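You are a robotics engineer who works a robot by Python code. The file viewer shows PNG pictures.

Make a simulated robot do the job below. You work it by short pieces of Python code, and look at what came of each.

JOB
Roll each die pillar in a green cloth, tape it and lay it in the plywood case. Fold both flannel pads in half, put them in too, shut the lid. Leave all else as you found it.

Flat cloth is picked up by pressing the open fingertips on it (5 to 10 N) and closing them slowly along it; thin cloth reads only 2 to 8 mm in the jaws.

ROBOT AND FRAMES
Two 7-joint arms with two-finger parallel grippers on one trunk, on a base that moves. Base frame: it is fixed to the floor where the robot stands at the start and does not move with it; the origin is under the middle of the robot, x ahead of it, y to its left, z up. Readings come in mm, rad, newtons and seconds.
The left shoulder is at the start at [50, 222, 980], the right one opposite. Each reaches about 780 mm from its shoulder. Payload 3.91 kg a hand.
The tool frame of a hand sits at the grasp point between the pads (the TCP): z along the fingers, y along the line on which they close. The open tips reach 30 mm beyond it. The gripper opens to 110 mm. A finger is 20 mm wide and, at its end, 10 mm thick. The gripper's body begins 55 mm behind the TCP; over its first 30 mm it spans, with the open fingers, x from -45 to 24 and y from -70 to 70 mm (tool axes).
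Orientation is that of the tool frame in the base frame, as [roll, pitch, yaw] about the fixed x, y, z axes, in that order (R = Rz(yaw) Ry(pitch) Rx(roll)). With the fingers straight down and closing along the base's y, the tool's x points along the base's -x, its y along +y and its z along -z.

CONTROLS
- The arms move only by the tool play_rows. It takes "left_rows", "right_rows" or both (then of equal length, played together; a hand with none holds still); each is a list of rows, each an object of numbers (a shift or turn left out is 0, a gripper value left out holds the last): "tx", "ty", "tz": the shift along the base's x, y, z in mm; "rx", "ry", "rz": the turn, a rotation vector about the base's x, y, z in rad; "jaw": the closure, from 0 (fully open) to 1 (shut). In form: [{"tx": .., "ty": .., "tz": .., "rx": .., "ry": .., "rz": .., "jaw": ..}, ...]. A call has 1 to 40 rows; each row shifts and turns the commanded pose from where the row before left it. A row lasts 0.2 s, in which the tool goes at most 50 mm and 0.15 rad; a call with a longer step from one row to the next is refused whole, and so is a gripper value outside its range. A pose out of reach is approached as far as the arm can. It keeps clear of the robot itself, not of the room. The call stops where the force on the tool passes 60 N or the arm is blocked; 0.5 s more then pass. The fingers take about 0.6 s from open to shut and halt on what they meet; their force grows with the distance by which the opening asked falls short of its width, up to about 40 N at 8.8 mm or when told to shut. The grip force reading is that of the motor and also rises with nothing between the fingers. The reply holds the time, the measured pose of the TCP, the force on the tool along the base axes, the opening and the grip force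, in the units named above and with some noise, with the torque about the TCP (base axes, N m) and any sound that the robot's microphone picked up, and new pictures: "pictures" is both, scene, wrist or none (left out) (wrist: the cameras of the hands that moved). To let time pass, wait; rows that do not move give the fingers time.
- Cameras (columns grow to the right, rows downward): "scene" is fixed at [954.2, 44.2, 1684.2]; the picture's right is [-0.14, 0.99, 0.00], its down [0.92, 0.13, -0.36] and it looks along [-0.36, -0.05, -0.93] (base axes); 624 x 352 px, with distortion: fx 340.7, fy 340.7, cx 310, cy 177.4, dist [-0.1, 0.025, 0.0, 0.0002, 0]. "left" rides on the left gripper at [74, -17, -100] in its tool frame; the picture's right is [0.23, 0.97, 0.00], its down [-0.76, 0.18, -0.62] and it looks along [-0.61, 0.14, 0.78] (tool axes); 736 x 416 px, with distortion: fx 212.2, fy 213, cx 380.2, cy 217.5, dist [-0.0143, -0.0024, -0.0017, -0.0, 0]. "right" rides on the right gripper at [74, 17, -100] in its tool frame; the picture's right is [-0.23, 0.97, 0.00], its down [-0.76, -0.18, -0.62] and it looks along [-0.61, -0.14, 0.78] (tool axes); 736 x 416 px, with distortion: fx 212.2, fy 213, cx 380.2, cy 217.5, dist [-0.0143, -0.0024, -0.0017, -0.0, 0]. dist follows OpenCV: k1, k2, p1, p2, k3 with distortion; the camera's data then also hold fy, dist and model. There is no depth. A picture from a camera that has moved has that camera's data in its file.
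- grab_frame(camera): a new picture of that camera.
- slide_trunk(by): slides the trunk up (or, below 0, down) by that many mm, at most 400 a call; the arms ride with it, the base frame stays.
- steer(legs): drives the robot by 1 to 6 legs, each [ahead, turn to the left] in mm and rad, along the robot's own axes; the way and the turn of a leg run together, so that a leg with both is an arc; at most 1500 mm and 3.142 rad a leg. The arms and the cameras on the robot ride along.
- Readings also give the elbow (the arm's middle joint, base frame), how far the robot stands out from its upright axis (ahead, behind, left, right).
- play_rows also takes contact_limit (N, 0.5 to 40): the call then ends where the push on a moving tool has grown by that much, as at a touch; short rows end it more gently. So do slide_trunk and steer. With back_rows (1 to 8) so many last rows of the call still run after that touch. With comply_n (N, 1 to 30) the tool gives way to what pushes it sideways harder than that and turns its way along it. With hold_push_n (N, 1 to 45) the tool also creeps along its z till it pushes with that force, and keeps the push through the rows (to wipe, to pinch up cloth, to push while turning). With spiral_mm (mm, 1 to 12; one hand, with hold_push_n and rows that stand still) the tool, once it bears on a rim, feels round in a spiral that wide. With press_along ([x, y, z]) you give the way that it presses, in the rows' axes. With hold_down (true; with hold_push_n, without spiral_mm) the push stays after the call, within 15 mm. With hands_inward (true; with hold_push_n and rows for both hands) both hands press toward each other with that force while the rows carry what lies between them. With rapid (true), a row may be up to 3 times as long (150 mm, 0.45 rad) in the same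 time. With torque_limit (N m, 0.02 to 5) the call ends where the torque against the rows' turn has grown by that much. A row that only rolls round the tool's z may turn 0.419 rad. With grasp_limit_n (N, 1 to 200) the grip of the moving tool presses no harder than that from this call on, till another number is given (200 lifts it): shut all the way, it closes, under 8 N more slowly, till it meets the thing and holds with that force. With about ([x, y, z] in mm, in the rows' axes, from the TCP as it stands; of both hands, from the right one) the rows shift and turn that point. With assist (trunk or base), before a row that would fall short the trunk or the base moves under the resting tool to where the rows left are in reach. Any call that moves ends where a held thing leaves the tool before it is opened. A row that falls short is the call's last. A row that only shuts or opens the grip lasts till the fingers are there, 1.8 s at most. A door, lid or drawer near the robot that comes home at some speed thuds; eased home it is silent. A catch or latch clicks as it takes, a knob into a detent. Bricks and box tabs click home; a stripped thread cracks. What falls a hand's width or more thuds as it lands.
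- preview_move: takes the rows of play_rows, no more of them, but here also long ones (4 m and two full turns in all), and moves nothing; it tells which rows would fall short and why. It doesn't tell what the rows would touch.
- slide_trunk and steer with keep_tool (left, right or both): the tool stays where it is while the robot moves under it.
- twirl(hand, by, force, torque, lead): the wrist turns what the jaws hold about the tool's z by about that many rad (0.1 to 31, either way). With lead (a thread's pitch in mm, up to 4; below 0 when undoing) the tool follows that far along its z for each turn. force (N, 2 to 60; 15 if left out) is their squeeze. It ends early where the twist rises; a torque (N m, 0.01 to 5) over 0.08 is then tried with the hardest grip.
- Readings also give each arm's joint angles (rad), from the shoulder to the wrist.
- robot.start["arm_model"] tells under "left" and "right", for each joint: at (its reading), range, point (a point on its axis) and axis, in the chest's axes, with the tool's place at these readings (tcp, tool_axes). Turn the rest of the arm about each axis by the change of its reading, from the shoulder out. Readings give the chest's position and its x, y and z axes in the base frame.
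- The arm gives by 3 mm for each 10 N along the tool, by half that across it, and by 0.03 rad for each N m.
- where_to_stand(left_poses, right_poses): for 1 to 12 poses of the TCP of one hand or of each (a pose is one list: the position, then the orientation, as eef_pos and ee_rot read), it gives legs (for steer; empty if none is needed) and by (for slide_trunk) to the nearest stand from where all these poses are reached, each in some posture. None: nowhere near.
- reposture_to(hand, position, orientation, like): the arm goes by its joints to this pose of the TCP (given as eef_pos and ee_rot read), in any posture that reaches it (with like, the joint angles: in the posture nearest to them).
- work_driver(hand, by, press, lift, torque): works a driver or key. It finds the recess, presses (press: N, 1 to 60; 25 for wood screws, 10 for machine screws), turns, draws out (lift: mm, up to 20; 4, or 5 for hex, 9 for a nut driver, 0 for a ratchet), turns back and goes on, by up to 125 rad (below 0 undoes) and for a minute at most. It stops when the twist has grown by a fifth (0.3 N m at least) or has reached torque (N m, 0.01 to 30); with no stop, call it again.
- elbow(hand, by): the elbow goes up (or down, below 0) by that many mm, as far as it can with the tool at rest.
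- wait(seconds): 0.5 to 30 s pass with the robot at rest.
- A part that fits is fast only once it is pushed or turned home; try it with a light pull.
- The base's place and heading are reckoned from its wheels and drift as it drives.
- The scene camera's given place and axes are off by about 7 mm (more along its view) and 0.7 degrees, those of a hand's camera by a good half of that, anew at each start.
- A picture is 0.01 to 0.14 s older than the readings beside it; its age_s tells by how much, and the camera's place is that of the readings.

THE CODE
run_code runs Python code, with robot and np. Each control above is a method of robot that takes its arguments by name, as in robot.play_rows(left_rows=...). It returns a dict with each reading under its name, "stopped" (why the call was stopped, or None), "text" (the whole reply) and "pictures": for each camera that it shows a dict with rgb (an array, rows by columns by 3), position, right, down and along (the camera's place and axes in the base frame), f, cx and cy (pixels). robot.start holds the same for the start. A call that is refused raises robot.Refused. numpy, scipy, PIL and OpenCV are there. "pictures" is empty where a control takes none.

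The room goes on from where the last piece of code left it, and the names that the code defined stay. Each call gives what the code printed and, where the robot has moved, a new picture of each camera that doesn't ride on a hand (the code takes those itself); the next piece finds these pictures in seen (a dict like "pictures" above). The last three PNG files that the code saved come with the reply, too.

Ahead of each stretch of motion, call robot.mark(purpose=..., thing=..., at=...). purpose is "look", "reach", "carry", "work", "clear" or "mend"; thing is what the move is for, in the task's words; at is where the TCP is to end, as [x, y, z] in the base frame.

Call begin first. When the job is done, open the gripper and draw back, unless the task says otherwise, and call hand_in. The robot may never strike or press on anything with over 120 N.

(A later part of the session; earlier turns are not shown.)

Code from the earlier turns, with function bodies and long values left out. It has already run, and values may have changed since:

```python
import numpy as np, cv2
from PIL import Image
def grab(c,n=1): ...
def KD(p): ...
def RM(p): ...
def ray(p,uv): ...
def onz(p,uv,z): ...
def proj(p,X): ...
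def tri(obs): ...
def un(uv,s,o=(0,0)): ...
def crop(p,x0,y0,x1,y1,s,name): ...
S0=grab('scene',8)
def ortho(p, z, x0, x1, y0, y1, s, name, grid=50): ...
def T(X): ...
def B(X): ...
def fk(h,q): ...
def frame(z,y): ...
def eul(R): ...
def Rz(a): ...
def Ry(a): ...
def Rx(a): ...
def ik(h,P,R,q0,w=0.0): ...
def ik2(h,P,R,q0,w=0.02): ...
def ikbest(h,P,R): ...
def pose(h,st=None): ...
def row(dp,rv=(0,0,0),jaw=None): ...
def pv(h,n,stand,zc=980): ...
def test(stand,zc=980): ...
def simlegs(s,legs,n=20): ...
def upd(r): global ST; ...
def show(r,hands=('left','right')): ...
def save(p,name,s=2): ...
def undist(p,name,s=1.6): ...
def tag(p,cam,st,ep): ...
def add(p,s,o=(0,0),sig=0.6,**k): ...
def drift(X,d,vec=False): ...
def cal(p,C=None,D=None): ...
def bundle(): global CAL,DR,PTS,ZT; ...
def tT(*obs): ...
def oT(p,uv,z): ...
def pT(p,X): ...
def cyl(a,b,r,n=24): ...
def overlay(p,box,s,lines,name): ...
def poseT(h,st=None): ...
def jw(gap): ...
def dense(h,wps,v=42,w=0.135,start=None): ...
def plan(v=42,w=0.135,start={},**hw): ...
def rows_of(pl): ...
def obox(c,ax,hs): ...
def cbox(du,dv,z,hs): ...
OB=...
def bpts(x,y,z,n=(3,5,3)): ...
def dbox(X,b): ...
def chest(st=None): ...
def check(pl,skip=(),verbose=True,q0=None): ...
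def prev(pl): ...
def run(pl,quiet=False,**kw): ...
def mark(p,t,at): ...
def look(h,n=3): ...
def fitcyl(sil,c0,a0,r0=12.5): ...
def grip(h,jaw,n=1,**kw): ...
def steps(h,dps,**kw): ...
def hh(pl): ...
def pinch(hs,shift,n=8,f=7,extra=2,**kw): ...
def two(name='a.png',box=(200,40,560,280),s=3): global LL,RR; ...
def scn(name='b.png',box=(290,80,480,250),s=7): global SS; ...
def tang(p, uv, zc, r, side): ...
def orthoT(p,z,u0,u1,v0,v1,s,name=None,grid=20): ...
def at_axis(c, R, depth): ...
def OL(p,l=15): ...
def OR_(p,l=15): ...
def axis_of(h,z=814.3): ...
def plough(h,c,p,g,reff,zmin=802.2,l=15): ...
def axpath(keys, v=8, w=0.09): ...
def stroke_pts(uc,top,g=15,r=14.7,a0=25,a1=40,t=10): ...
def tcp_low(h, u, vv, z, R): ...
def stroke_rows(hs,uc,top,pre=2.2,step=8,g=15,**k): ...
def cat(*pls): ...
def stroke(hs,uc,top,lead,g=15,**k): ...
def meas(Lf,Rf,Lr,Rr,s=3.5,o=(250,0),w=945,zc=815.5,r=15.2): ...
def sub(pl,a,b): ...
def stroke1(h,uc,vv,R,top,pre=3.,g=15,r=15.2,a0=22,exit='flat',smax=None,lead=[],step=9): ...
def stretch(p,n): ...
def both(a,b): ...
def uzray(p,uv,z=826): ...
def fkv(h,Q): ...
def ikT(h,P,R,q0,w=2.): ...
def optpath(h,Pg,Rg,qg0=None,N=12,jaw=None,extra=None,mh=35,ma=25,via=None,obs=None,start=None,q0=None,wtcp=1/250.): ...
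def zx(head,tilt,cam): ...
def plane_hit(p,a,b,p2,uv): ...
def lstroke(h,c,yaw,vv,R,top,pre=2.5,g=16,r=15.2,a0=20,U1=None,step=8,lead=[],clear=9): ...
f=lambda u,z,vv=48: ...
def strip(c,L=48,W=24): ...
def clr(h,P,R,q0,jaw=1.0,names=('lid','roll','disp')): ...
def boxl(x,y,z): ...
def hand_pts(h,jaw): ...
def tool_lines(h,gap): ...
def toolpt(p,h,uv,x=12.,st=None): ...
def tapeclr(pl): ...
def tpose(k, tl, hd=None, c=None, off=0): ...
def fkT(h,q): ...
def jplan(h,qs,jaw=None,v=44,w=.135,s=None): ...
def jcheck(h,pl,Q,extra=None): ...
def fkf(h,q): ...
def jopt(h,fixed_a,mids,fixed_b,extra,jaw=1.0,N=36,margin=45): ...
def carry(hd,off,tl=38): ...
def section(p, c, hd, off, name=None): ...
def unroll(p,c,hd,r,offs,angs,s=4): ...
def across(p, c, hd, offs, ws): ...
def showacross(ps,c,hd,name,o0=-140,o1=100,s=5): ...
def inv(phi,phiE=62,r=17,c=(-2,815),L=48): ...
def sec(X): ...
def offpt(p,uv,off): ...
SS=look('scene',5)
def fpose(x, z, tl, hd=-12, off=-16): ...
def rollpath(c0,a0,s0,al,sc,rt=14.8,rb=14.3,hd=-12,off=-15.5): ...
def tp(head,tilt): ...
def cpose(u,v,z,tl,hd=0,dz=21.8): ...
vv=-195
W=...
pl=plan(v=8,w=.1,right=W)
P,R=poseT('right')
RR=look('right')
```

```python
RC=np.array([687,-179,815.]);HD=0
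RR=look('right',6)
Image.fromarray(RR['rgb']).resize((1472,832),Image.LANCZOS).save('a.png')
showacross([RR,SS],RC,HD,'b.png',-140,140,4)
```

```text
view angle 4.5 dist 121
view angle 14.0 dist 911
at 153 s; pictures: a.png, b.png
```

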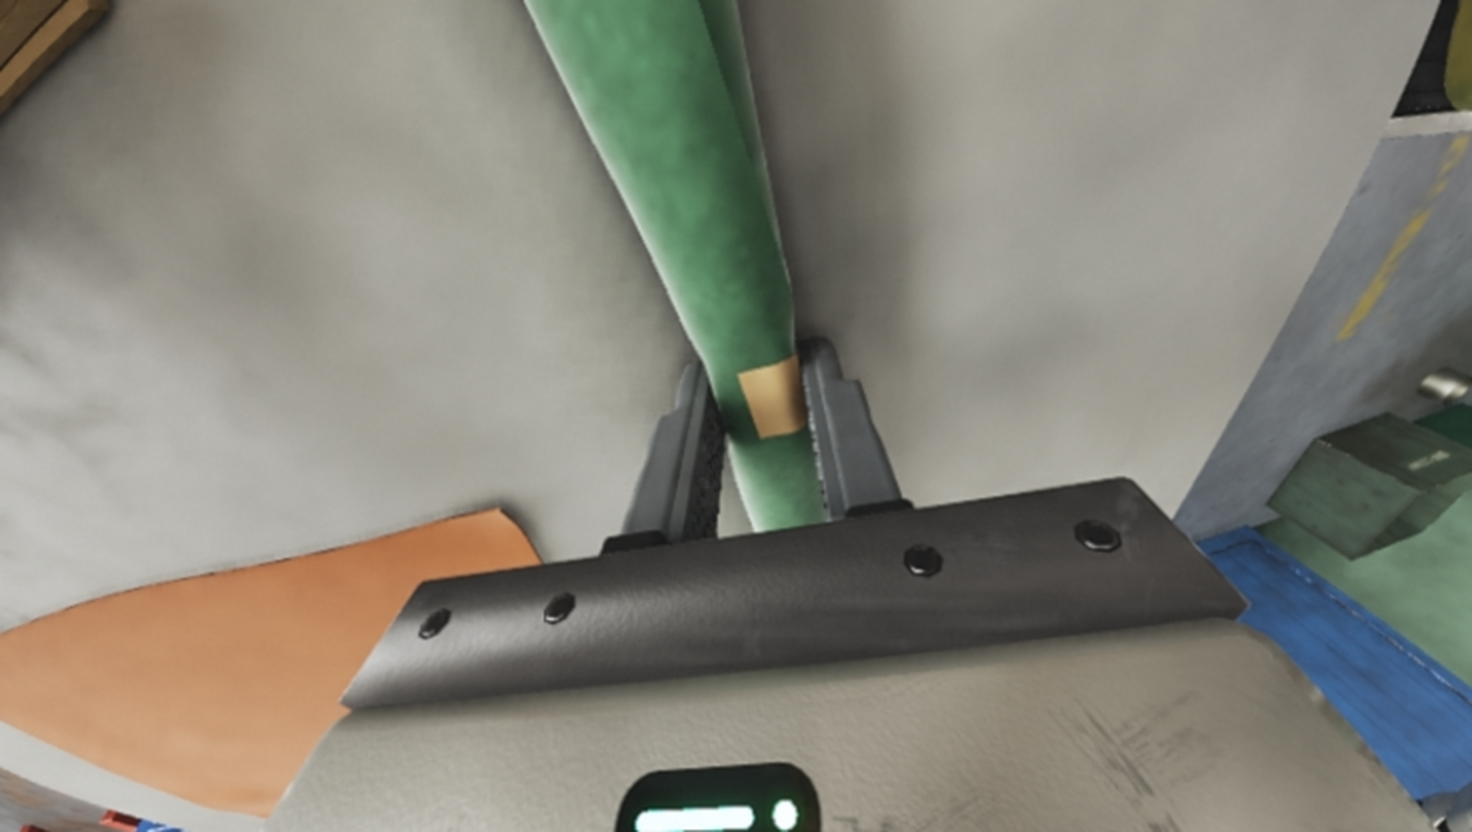

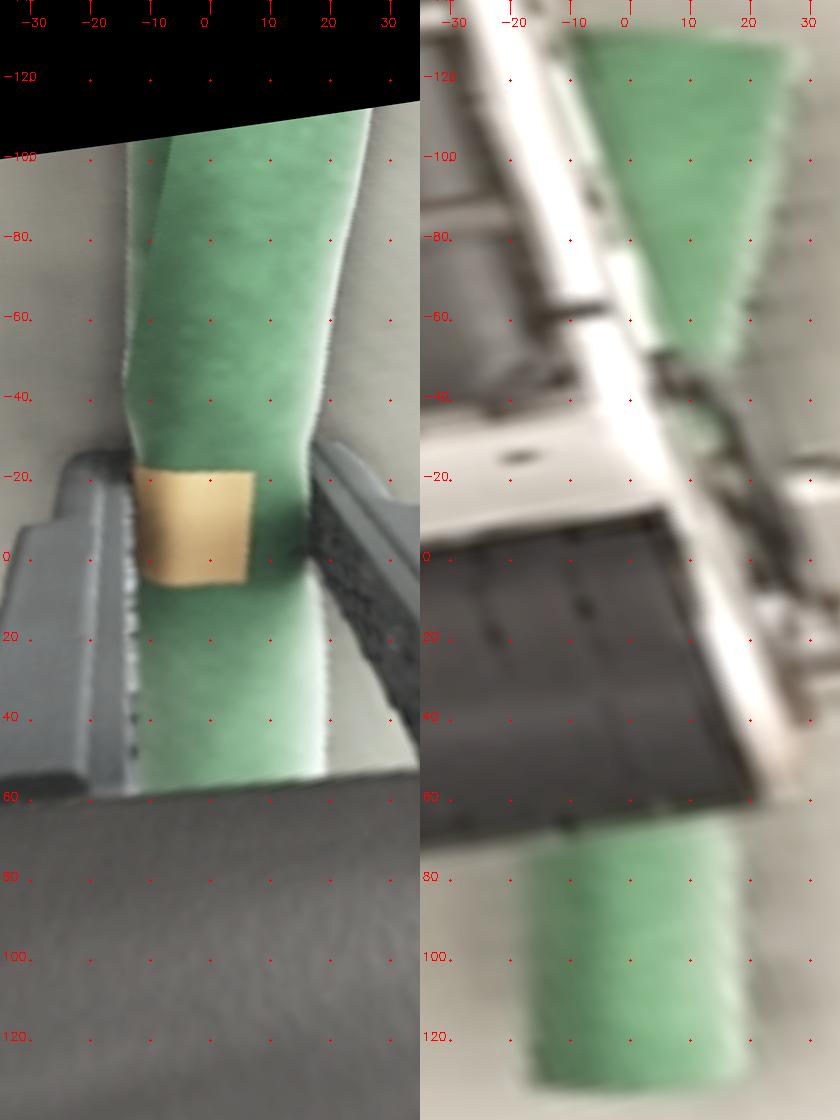

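```python
def tipp(u,v,z,tl=90,hd=0):
    R=tp(hd,tl);return np.array([u,v,z])-30*R[:,2],R
P,R=poseT('right')
pl=plan(v=12,w=.1,right=[(P+[0,0,3],None,jw(38),1.5),(*tipp(686,-191,826,98),jw(40),10),(*tipp(676,-190,841,91),jw(34),10),(*tipp(668,-190,843,90),jw(18),5)])
check(pl)
mark('work','tape',pl['right'][0][-1])
r=run(pl)
RR=look('right',6);scn('b.png',(290,130,480,270),7)
showacross([RR,SS],RC,HD,'a.png',-140,140,4)
crop(RR,290,70,470,250,6,'c.png')
```

```text
right rows 9 ikerr 0.0 q [ 1.75  0.01 -1.52  1.42  1.74 -1.65 -0.04] elbow [ 638. -476. 1036.] {('lid', 'arm'): (19, 1), ('table', 'hand'): (4, 2)}
stopped: None t 156.2
right T [ 667.  -190.   868.6] z [-0.01 -0.01 -1.  ] y [-1.   -0.    0.01] F [ 0.   0.3 -0.6] gap 18.2 gf 0.1 q [1.737, 0.01, -1.51, 1.415, 1.733, -1.665, -0.035] el [ 639. -475. 1031.]
  err [-1.  -0.  -4.4] 0.64
view angle -12.9 dist 155
view angle 14.0 dist 911
at 156 s; pictures: scene, b.png, a.png, c.png
```

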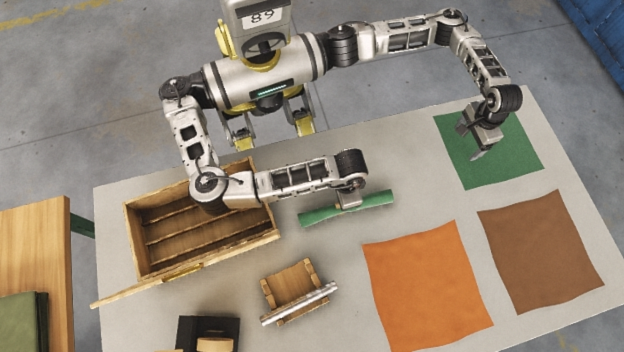

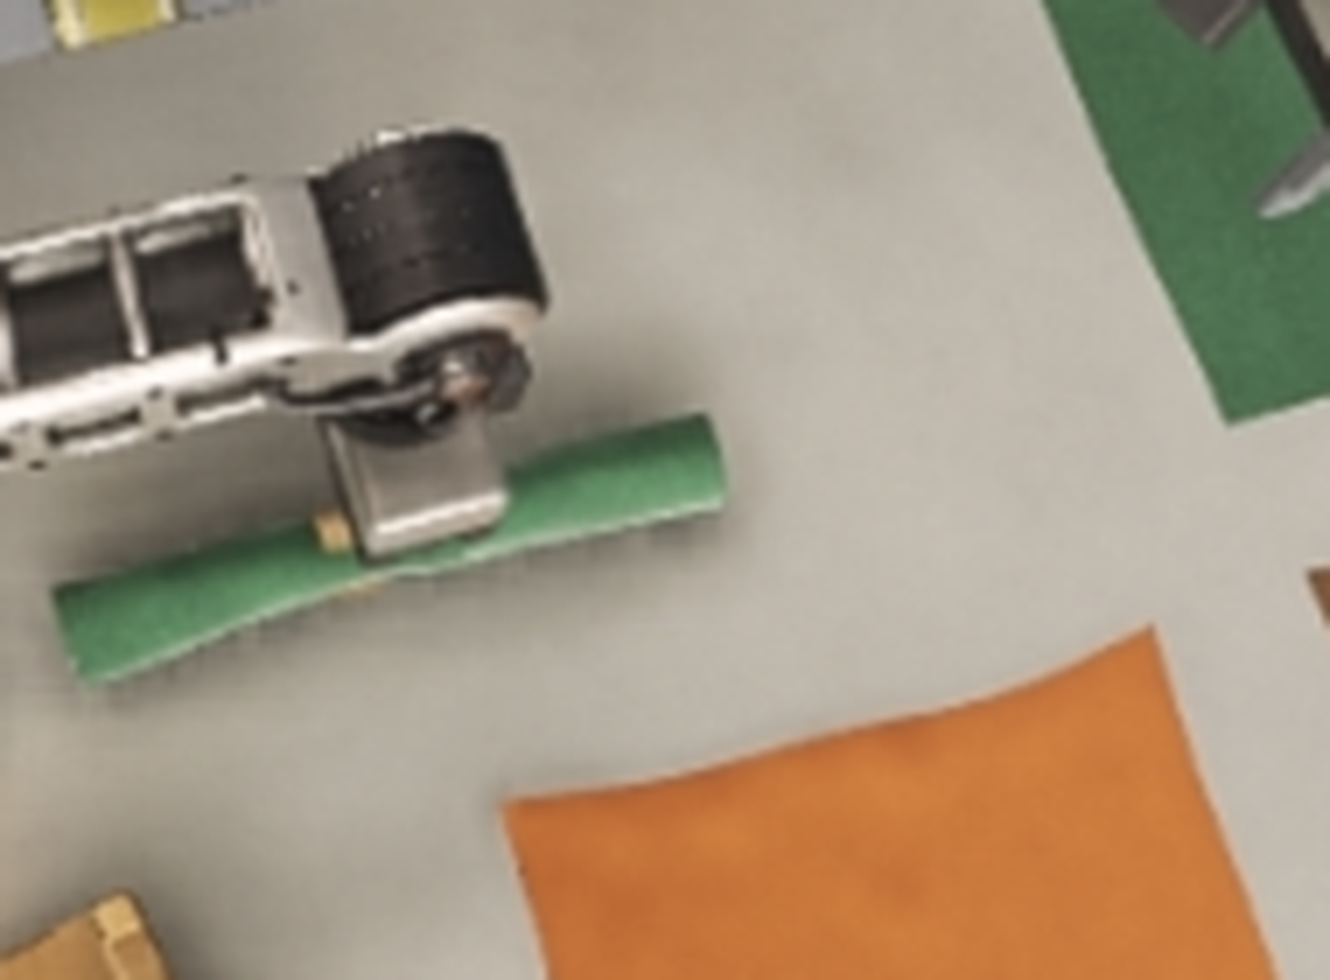

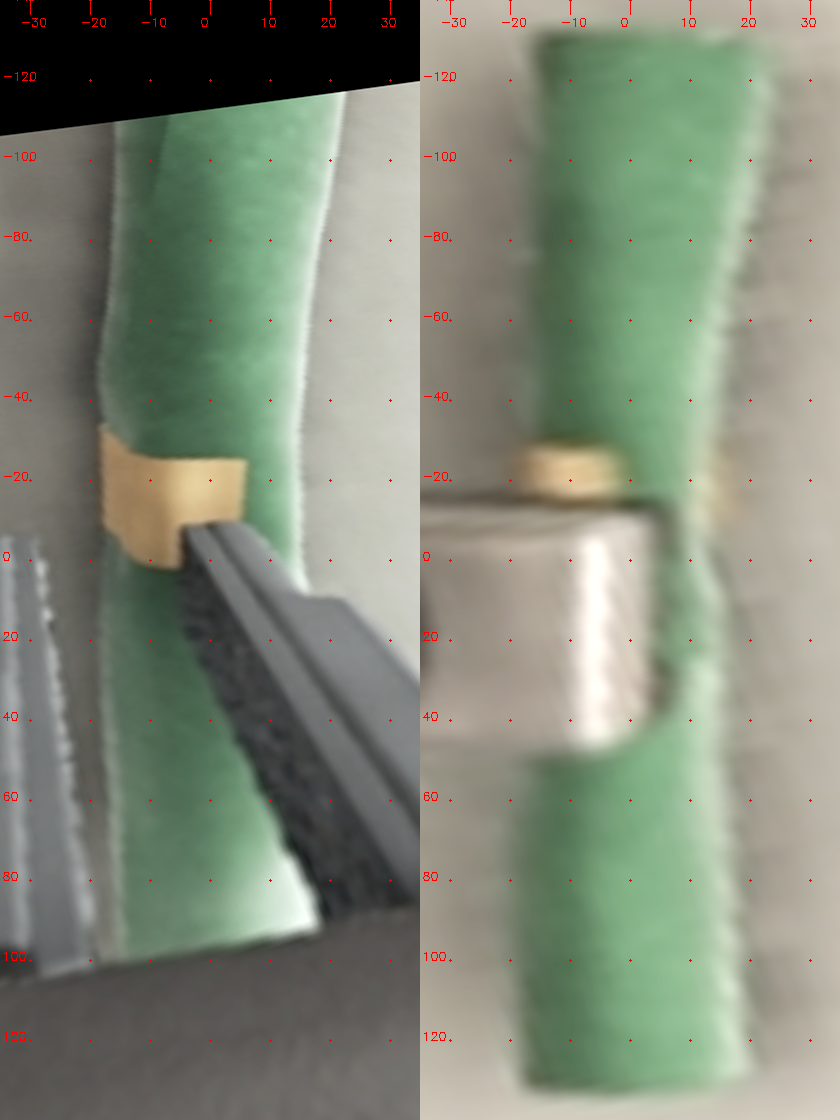

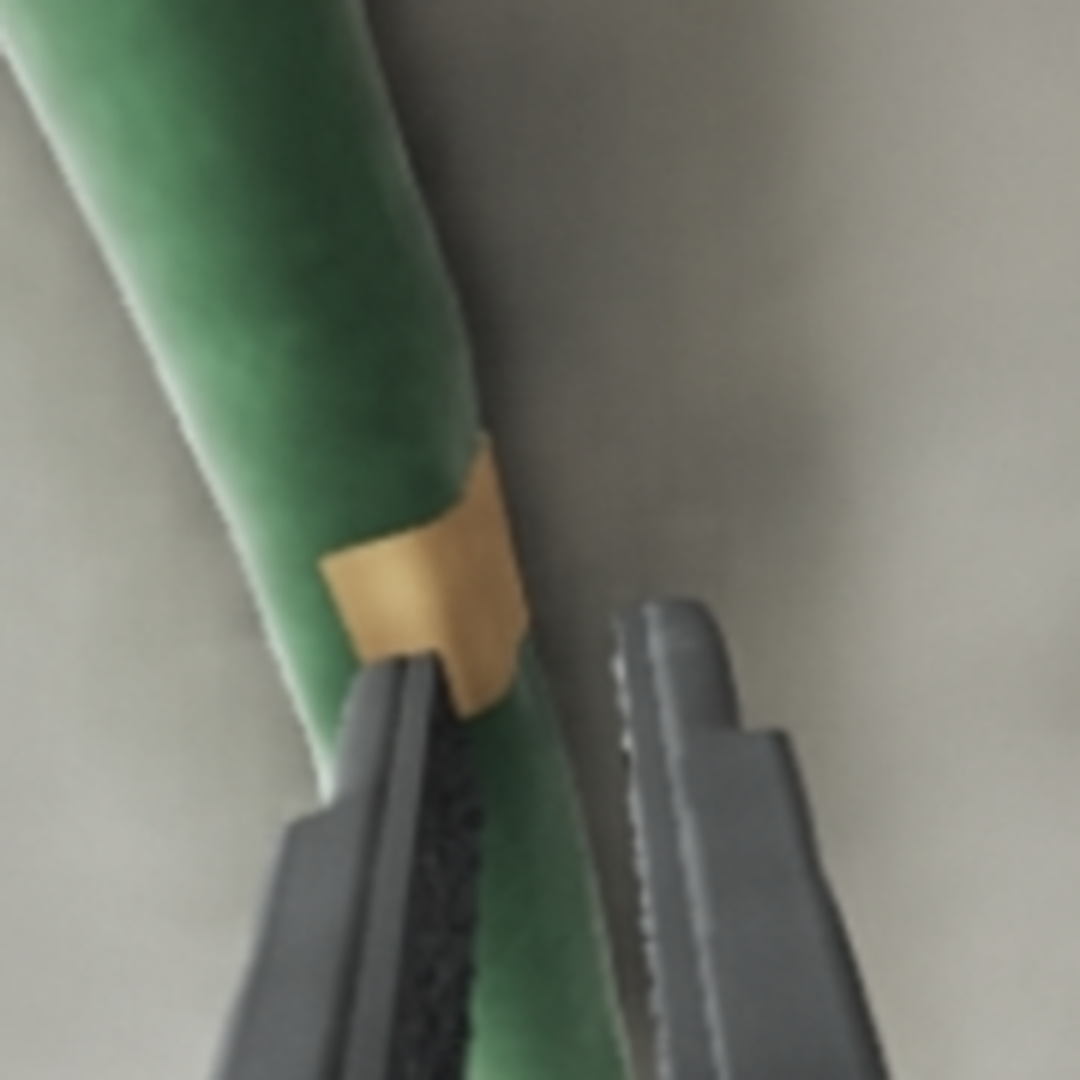

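```python
uc=685.5;vt=-194;top=827.3
pts,sroll=stroke_pts(uc,top,g=18,r=15,a0=20,a1=1)
L=np.r_[0,np.cumsum(np.linalg.norm(np.diff(pts,axis=0),axis=1))];x=np.linspace(0,L[-1],17)
U=np.interp(x,L,pts[:,0]);Z=np.interp(x,L,pts[:,1]);print(U.round(1),Z.round(1),sroll)
R90=tp(0,90)
p0=plan(v=5,right=[(tipp(U[0]+.5,vt,834)[0],R90),(tipp(U[0],vt,Z[0])[0],R90,None,3.5)])
p1={'right':(np.array([tipp(u,vt,z)[0] for u,z in zip(U,Z)]),np.array([R90]*len(U)),np.full(len(U),jw(18)))}
pl=cat(p0,p1);check(pl);prev(pl)
```

```text
[661.4 666.9 672.4 678.  683.5 689.1 694.6 700.2 705.6 711.  716.3 721.8 727.3 732.9 738.5 744.  749.6] [826.4 827.1 827.3 827.3 827.3 827.3 827.2 826.7 825.6 824.5 825.9 826.8 827.2 827.3 827.3 827.3 827.3] 44.802820407580676
right rows 21 ikerr 0.0 q [ 1.71 -0.04 -1.55  1.07  1.68 -1.65 -0.34] elbow [ 637. -458. 1021.] {('lid', 'arm'): (20, 21), ('table', 'hand'): (24, 14)}
every row is in reach
at 156 s; pictures: scene
```

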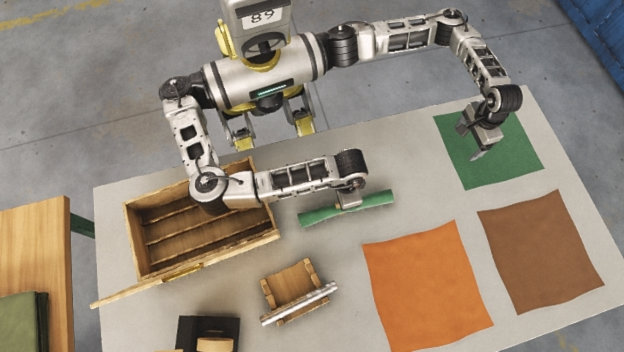

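```python
p1={'right':tuple(a[:-1] for a in p1['right'])};pl=cat(p0,p1)
r=run(pl)
RR=look('right',6);scn('b.png',(290,130,480,270),7)
crop(RR,290,70,470,250,6,'c.png')
```

```text
stopped: None t 160.6
right T [ 744.  -194.3  858.7] z [-0. -0. -1.] y [-1. -0.  0.] F [ 0.4 -0.8  4.2] gap 18.2 gf 0.4 q [1.712, -0.035, -1.543, 1.098, 1.688, -1.656, -0.314] el [ 637. -461. 1022.]
  err [-0.1 -0.3  1.4] 0.09
at 161 s; pictures: scene, b.png, c.png
```

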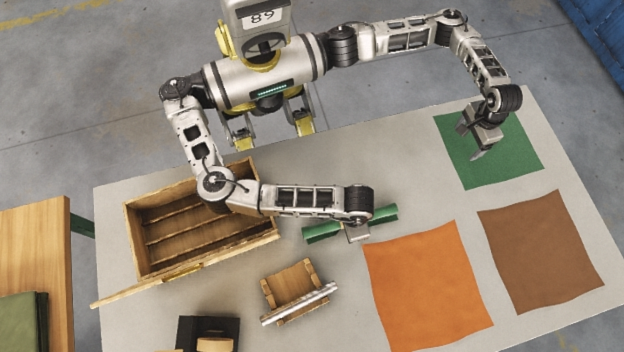

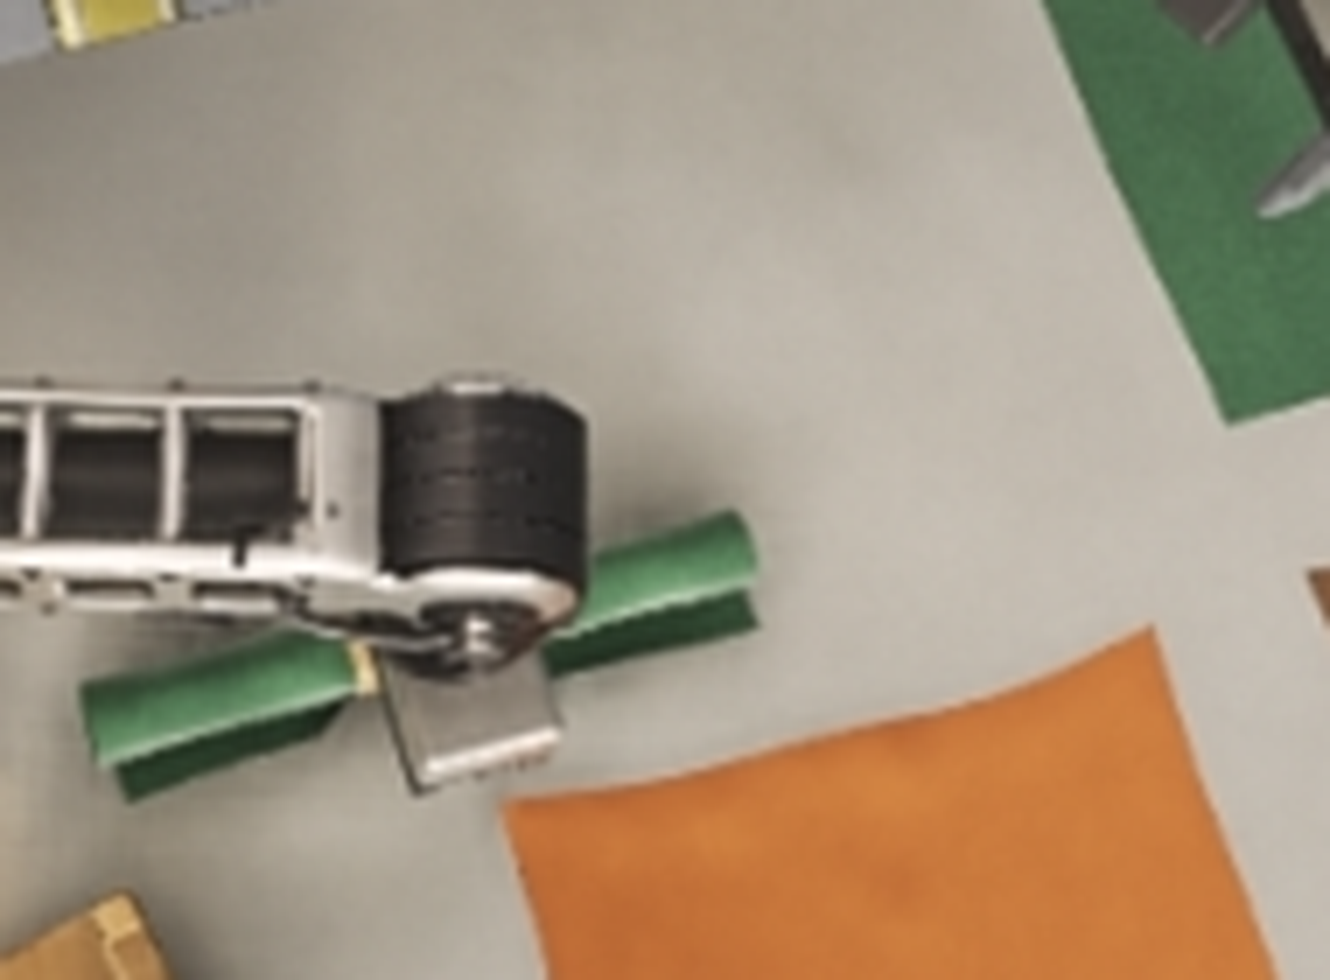

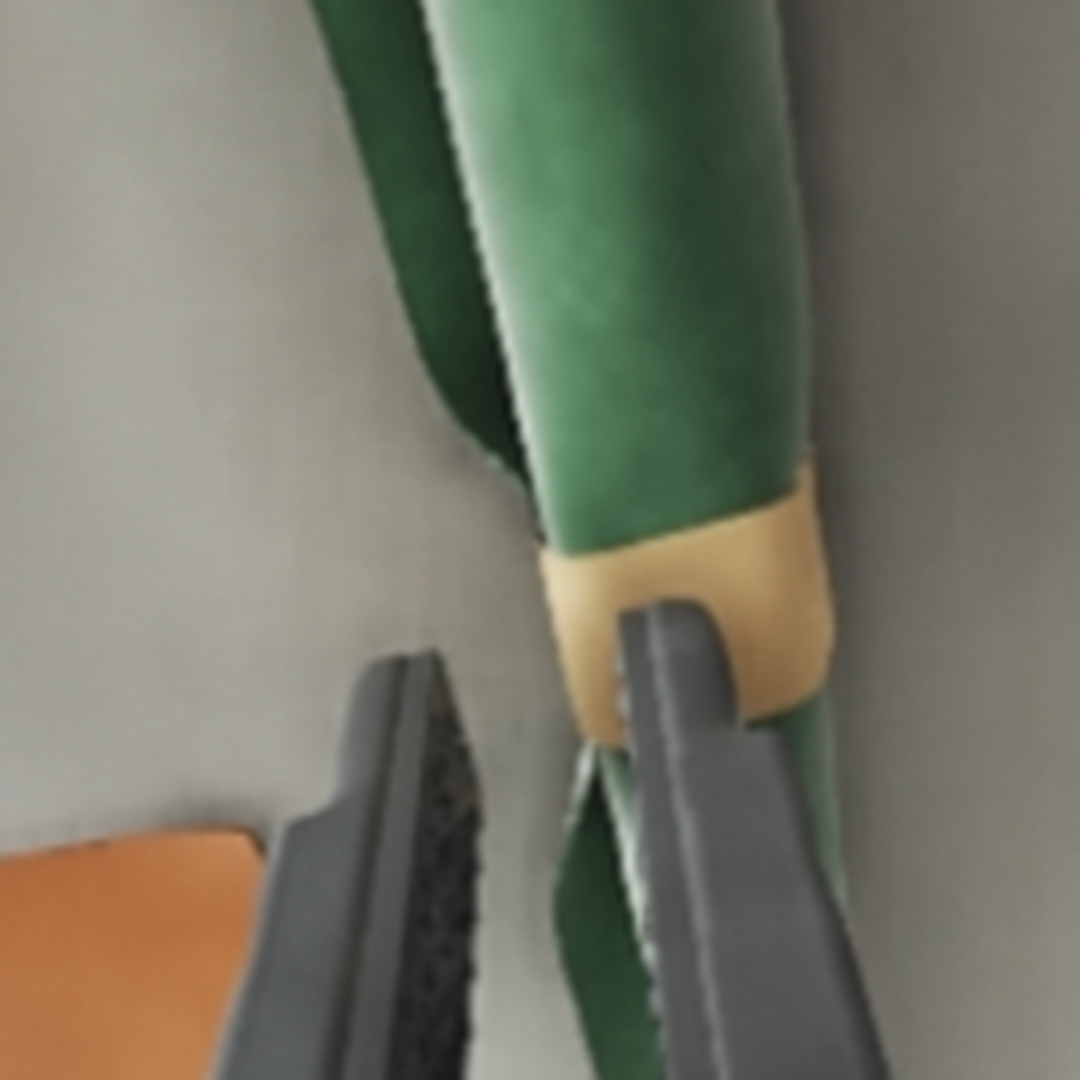

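```python
Ub=U[1:-1][::-1];Zb=Z[1:-1][::-1]-1.2;Zb[0]+=1.2
p1={'right':(np.array([tipp(u,vt,z)[0] for u,z in zip(Ub,Zb)]),np.array([R90]*len(Ub)),np.full(len(Ub),jw(18)))}
r=run(p1)
RR=look('right',6);scn('b.png',(290,130,480,270),7)
crop(RR,250,0,470,250,5,'c.png');showacross([RR,SS],RC,HD,'a.png',-140,140,4)
```

```text
stopped: None t 163.8
right T [ 667.8 -194.4  858. ] z [ 0.01 -0.   -1.  ] y [-1.    0.   -0.01] F [ 0.2 -2.5  6.2] gap 18.2 gf 0.3 q [1.721, 0.031, -1.527, 1.454, 1.707, -1.637, -0.023] el [ 640. -481. 1026.]
  err [ 0.9 -0.4  2.1] 0.51
view angle -14.2 dist 145
view angle 14.0 dist 911
at 164 s; pictures: scene, b.png, c.png, a.png
```

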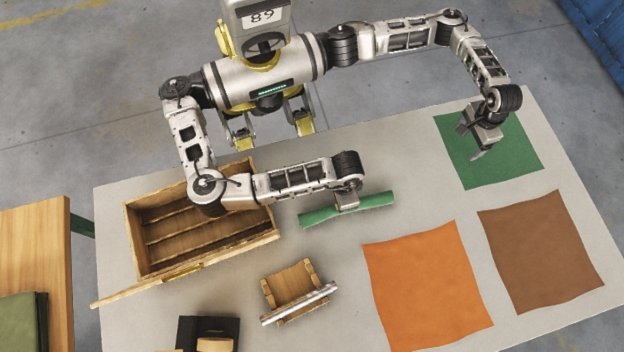

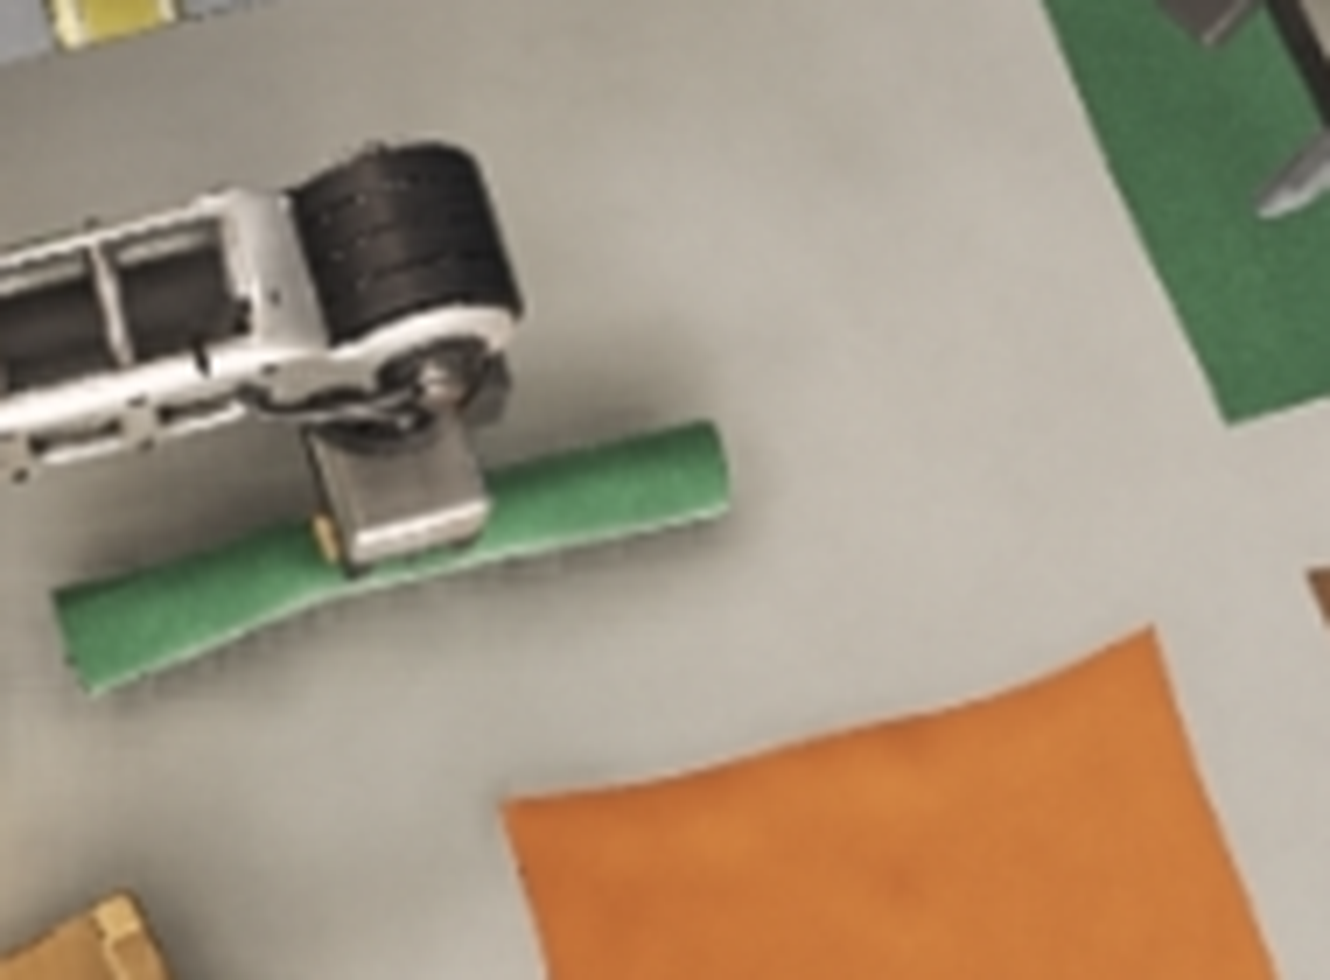

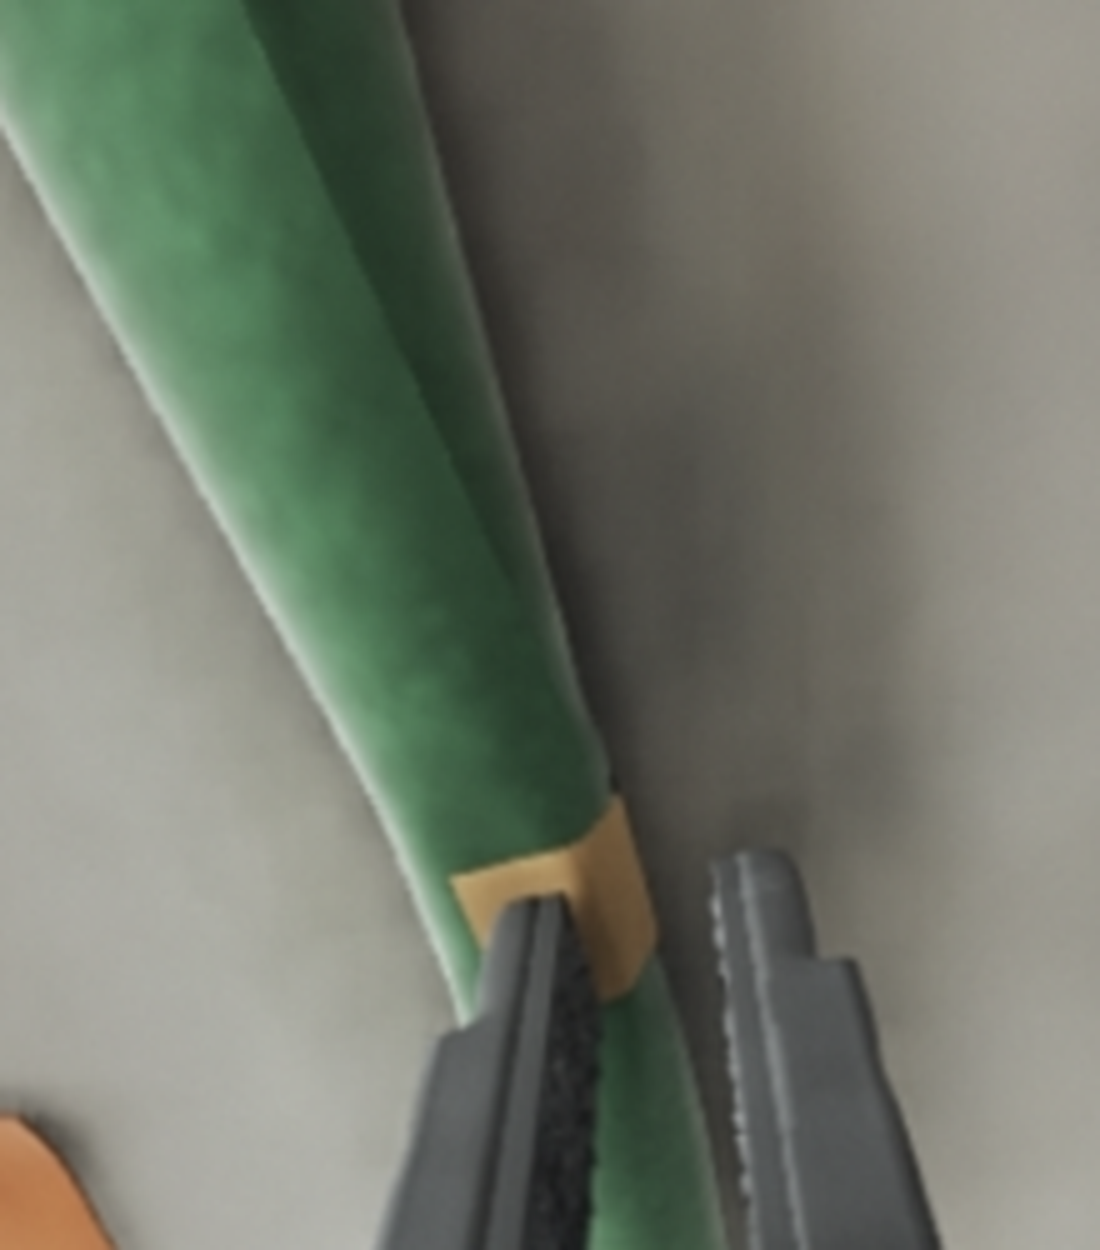

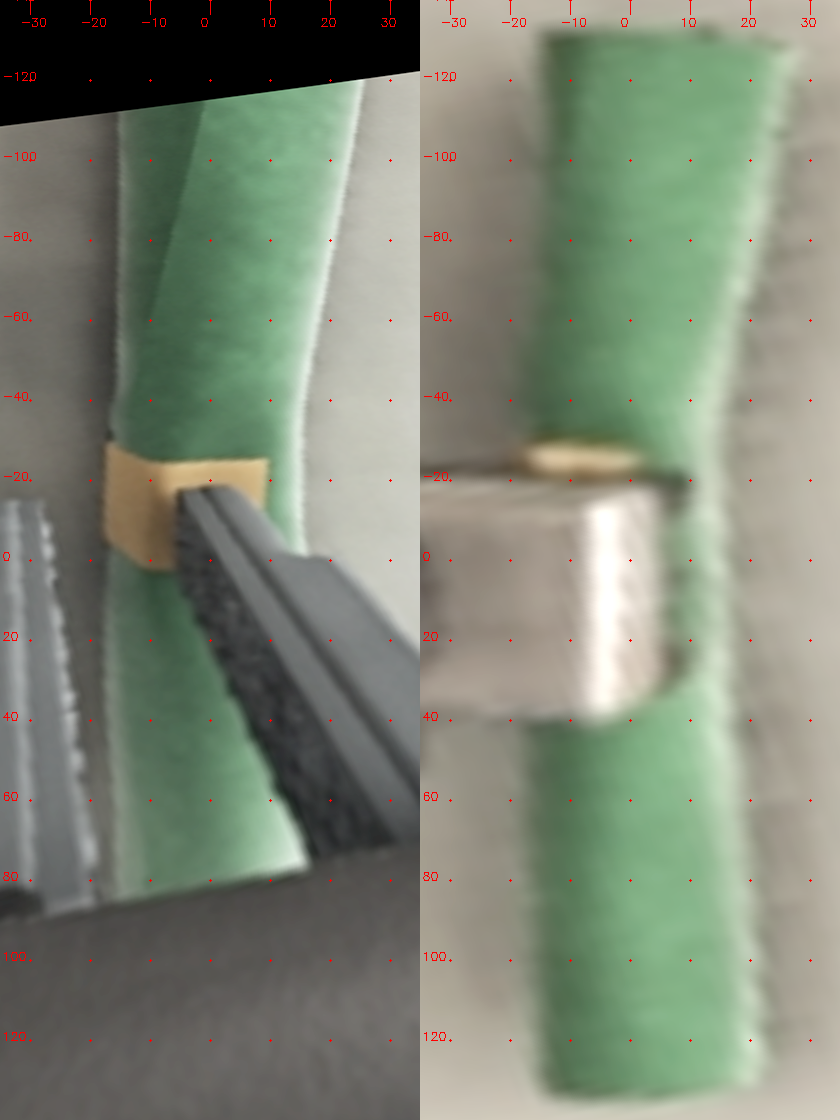

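```python
crop(S0,110,145,290,295,7,'a.png')
orthoT(S0,812,500,770,-750,-350,3.5,'b.png')
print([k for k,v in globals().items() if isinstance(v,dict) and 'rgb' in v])
```

```text
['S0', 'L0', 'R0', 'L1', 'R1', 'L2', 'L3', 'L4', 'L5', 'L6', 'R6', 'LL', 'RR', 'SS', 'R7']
at 164 s; pictures: a.png, b.png
```

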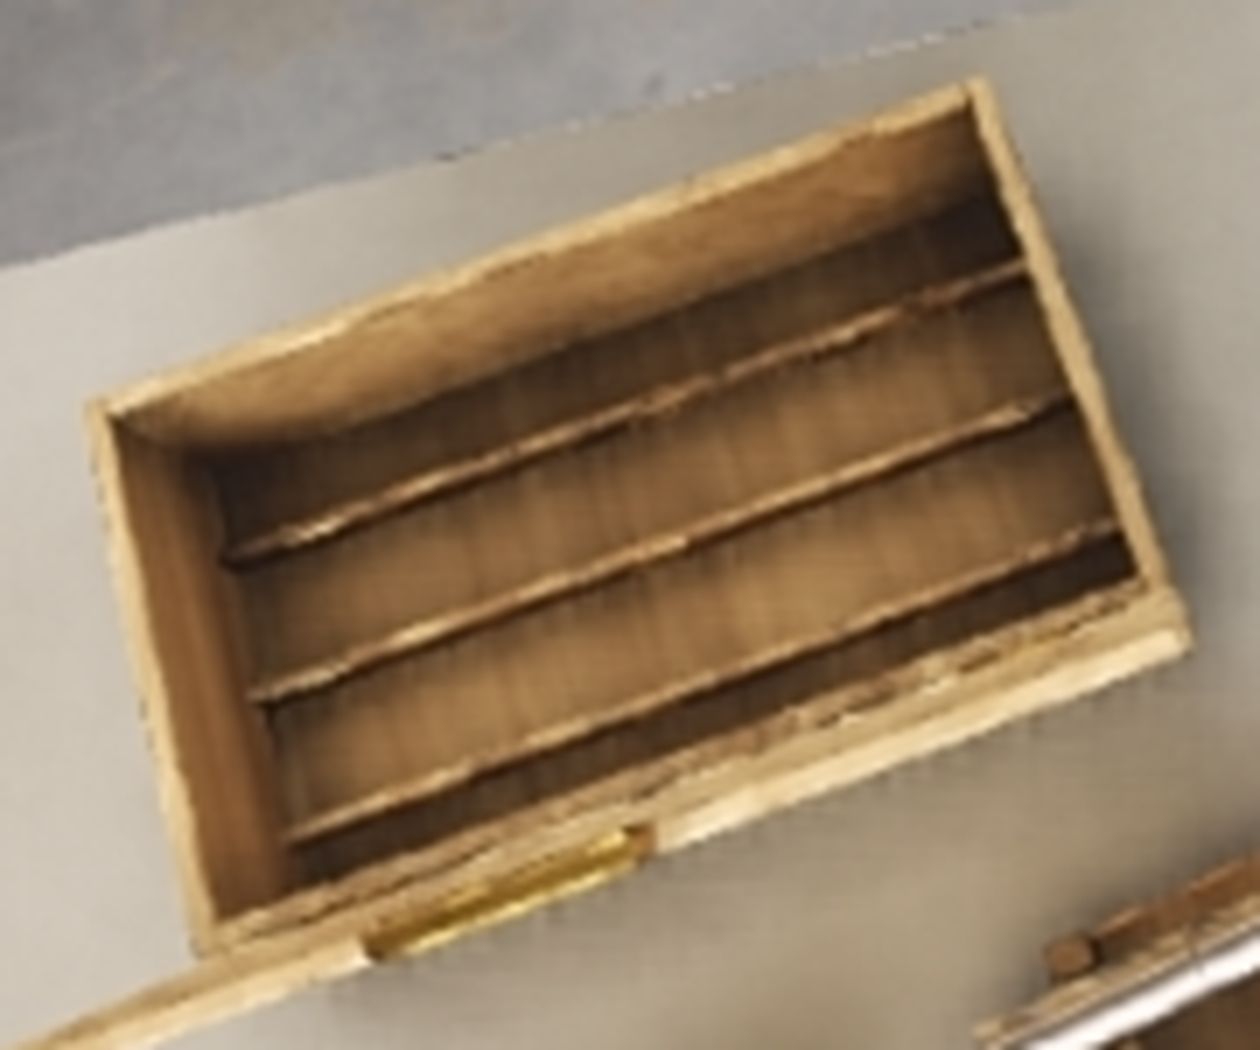

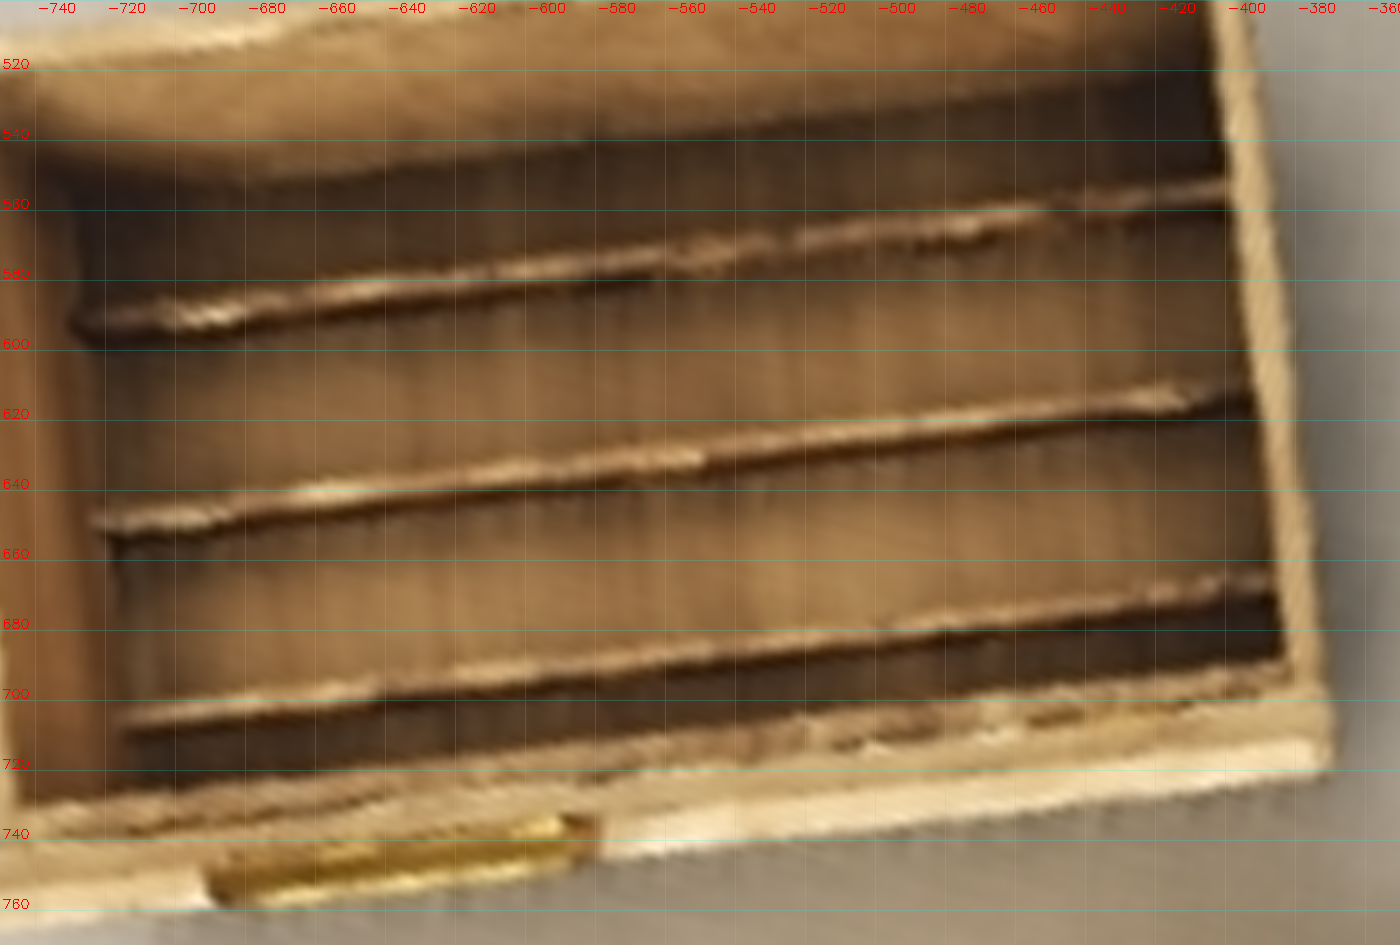

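```python
P,R=poseT('right')
pl=plan(v=10,right=[(P+[1,0,8],None,jw(20),5),(*tipp(683,vt,840,93),jw(44),8),(*tipp(686,vt,826,94),jw(46),10),(*tipp(685.5,vt,810.8,94),jw(44),8)])
check(pl)
mark('reach','rolled pillar',pl['right'][0][-1])
r=run(pl);r=grip('right',1.0,3)
RR=look('right');crop(RR,250,0,470,250,4,'a.png')
CC=np.array([633,-553.]);AC=Rz(6.5)[:2,:2]
def casept(a,b): return CC+AC@[a,b]
tg=casept(27,-15);print(tg)
DZ=24.3
W=[(*cpose(684,vt,845,92,0,DZ),None,12),(*cpose(668,-225,925,84,1,DZ),None,35),(*cpose(655,-380,945,78,4,DZ)),(*cpose(tg[0]-6,tg[1]+15,935,76,6.5,DZ),None,35),(*cpose(tg[0]-1,tg[1],880,78,6.5,DZ),None,22)]
pl=plan(v=42,right=W);check(pl);prev(pl)
def rollclr(pl,h,dz,x0,x1):
    pts=np.array([[x,18*np.cos(a),dz+18*np.sin(a)] for x in np.linspace(x0,x1,12) for a in np.linspace(0,2*np.pi,8,endpoint=False)])
    P,R,J=pl[h];o={}
    for i in range(len(P)):
        X=pts@R[i].T+P[i]
        for n,b in OB.items():
            dd=dbox(X,b).min()
            if dd<o.get(n,(1e9,))[0]: o[n]=(round(dd),i)
    print('roll',{k:v for k,v in o.items() if v[0]<50})
rollclr(pl,'right',DZ,-149,119)
```

```text
Traceback (most recent call last):
  File "code110", line 11
    W=[(*cpose(684,vt,845,92,0,DZ),None,12),(*cpose(668,-225,925,84,1,DZ),None,35),(*cpose(655,-380,945,78,4,DZ)),(*cpose(tg[0]-6,tg[1]+15,935,76,6.5,DZ),None,35),(*cpose(tg[0]-1,tg[1],880,78,6.5,DZ),None,22)]
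                                                                                    ^^^^^^^^^^^^^^^^^^^^^^^^^^^^
SyntaxError: cannot use starred expression here
at 164 s; pictures: none, as the robot has not moved
```

```python
P,R=poseT('right')
pl=plan(v=10,right=[(P+[1,0,8],None,jw(20),5),(*tipp(683,vt,840,93),jw(44),8),(*tipp(686,vt,826,94),jw(46),10),(*tipp(685.5,vt,810.8,94),jw(44),8)])
check(pl)
mark('reach','rolled pillar',pl['right'][0][-1])
r=run(pl);r=grip('right',1.0,3)
RR=look('right');crop(RR,250,0,470,250,4,'a.png')
CC=np.array([633,-553.]);AC=Rz(6.5)[:2,:2]
def casept(a,b): return CC+AC@[a,b]
tg=casept(27,-15);print(tg)
DZ=24.3
W=[(*cpose(684,vt,845,92,0,DZ),None,12),(*cpose(668,-225,925,84,1,DZ),None,35),cpose(655,-380,945,78,4,DZ),(*cpose(tg[0]-6,tg[1]+15,935,76,6.5,DZ),None,35),(*cpose(tg[0]-1,tg[1],880,78,6.5,DZ),None,22)]
pl=plan(v=42,right=W);check(pl);prev(pl)
def rollclr(pl,h,dz,x0,x1):
    pts=np.array([[x,18*np.cos(a),dz+18*np.sin(a)] for x in np.linspace(x0,x1,12) for a in np.linspace(0,2*np.pi,8,endpoint=False)])
    P,R,J=pl[h];o={}
    for i in range(len(P)):
        X=pts@R[i].T+P[i]
        for n,b in OB.items():
            dd=dbox(X,b).min()
            if dd<o.get(n,(1e9,))[0]: o[n]=(round(dd),i)
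    print('roll',{k:v for k,v in o.items() if v[0]<50})
rollclr(pl,'right',DZ,-149,119)
```

```text
right rows 8 ikerr 0.0 q [ 1.67  0.02 -1.53  1.32  1.73 -1.64 -0.14] elbow [ 641. -476. 1011.] {('lid', 'arm'): (32, 8), ('table', 'hand'): (8, 8)}
stopped: None t 165.8
right T [ 685.9 -193.5  838.3] z [-0.07  0.01 -1.  ] y [-1.   -0.    0.07] F [ 1.  -0.2  0.8] gap 44.8 gf 0.1 q [1.674, 0.021, -1.545, 1.333, 1.74, -1.625, -0.133] el [ 641. -477. 1011.]
  err [-1.7  0.5 -2.4] 0.49
stopped: None t 166.8
right T [ 686.7 -193.7  838. ] z [-0.07  0.01 -1.  ] y [-1.    0.    0.07] F [ 2.  -1.  -0.4] gap 27.6 gf 40.4 q [1.672, 0.019, -1.545, 1.33, 1.738, -1.628, -0.133] el [ 641. -477. 1011.]
[ 661.52 -564.85]
right rows 18 ikerr 0.0 q [ 1.76  1.34 -1.34  2.23  1.7  -1.74 -0.67] elbow [ 465. -799. 1001.] {('lid', 'arm'): (32, 0), ('wl', 'hand'): (41, 10), ('table', 'hand'): (7, 0)}
every row is in reach
roll {'lid': (44, 6), 'back': (37, 6), 'wl': (21, 7), 'wr': (31, 18), 'table': (-5, 0)}
at 167 s; pictures: scene, a.png
```

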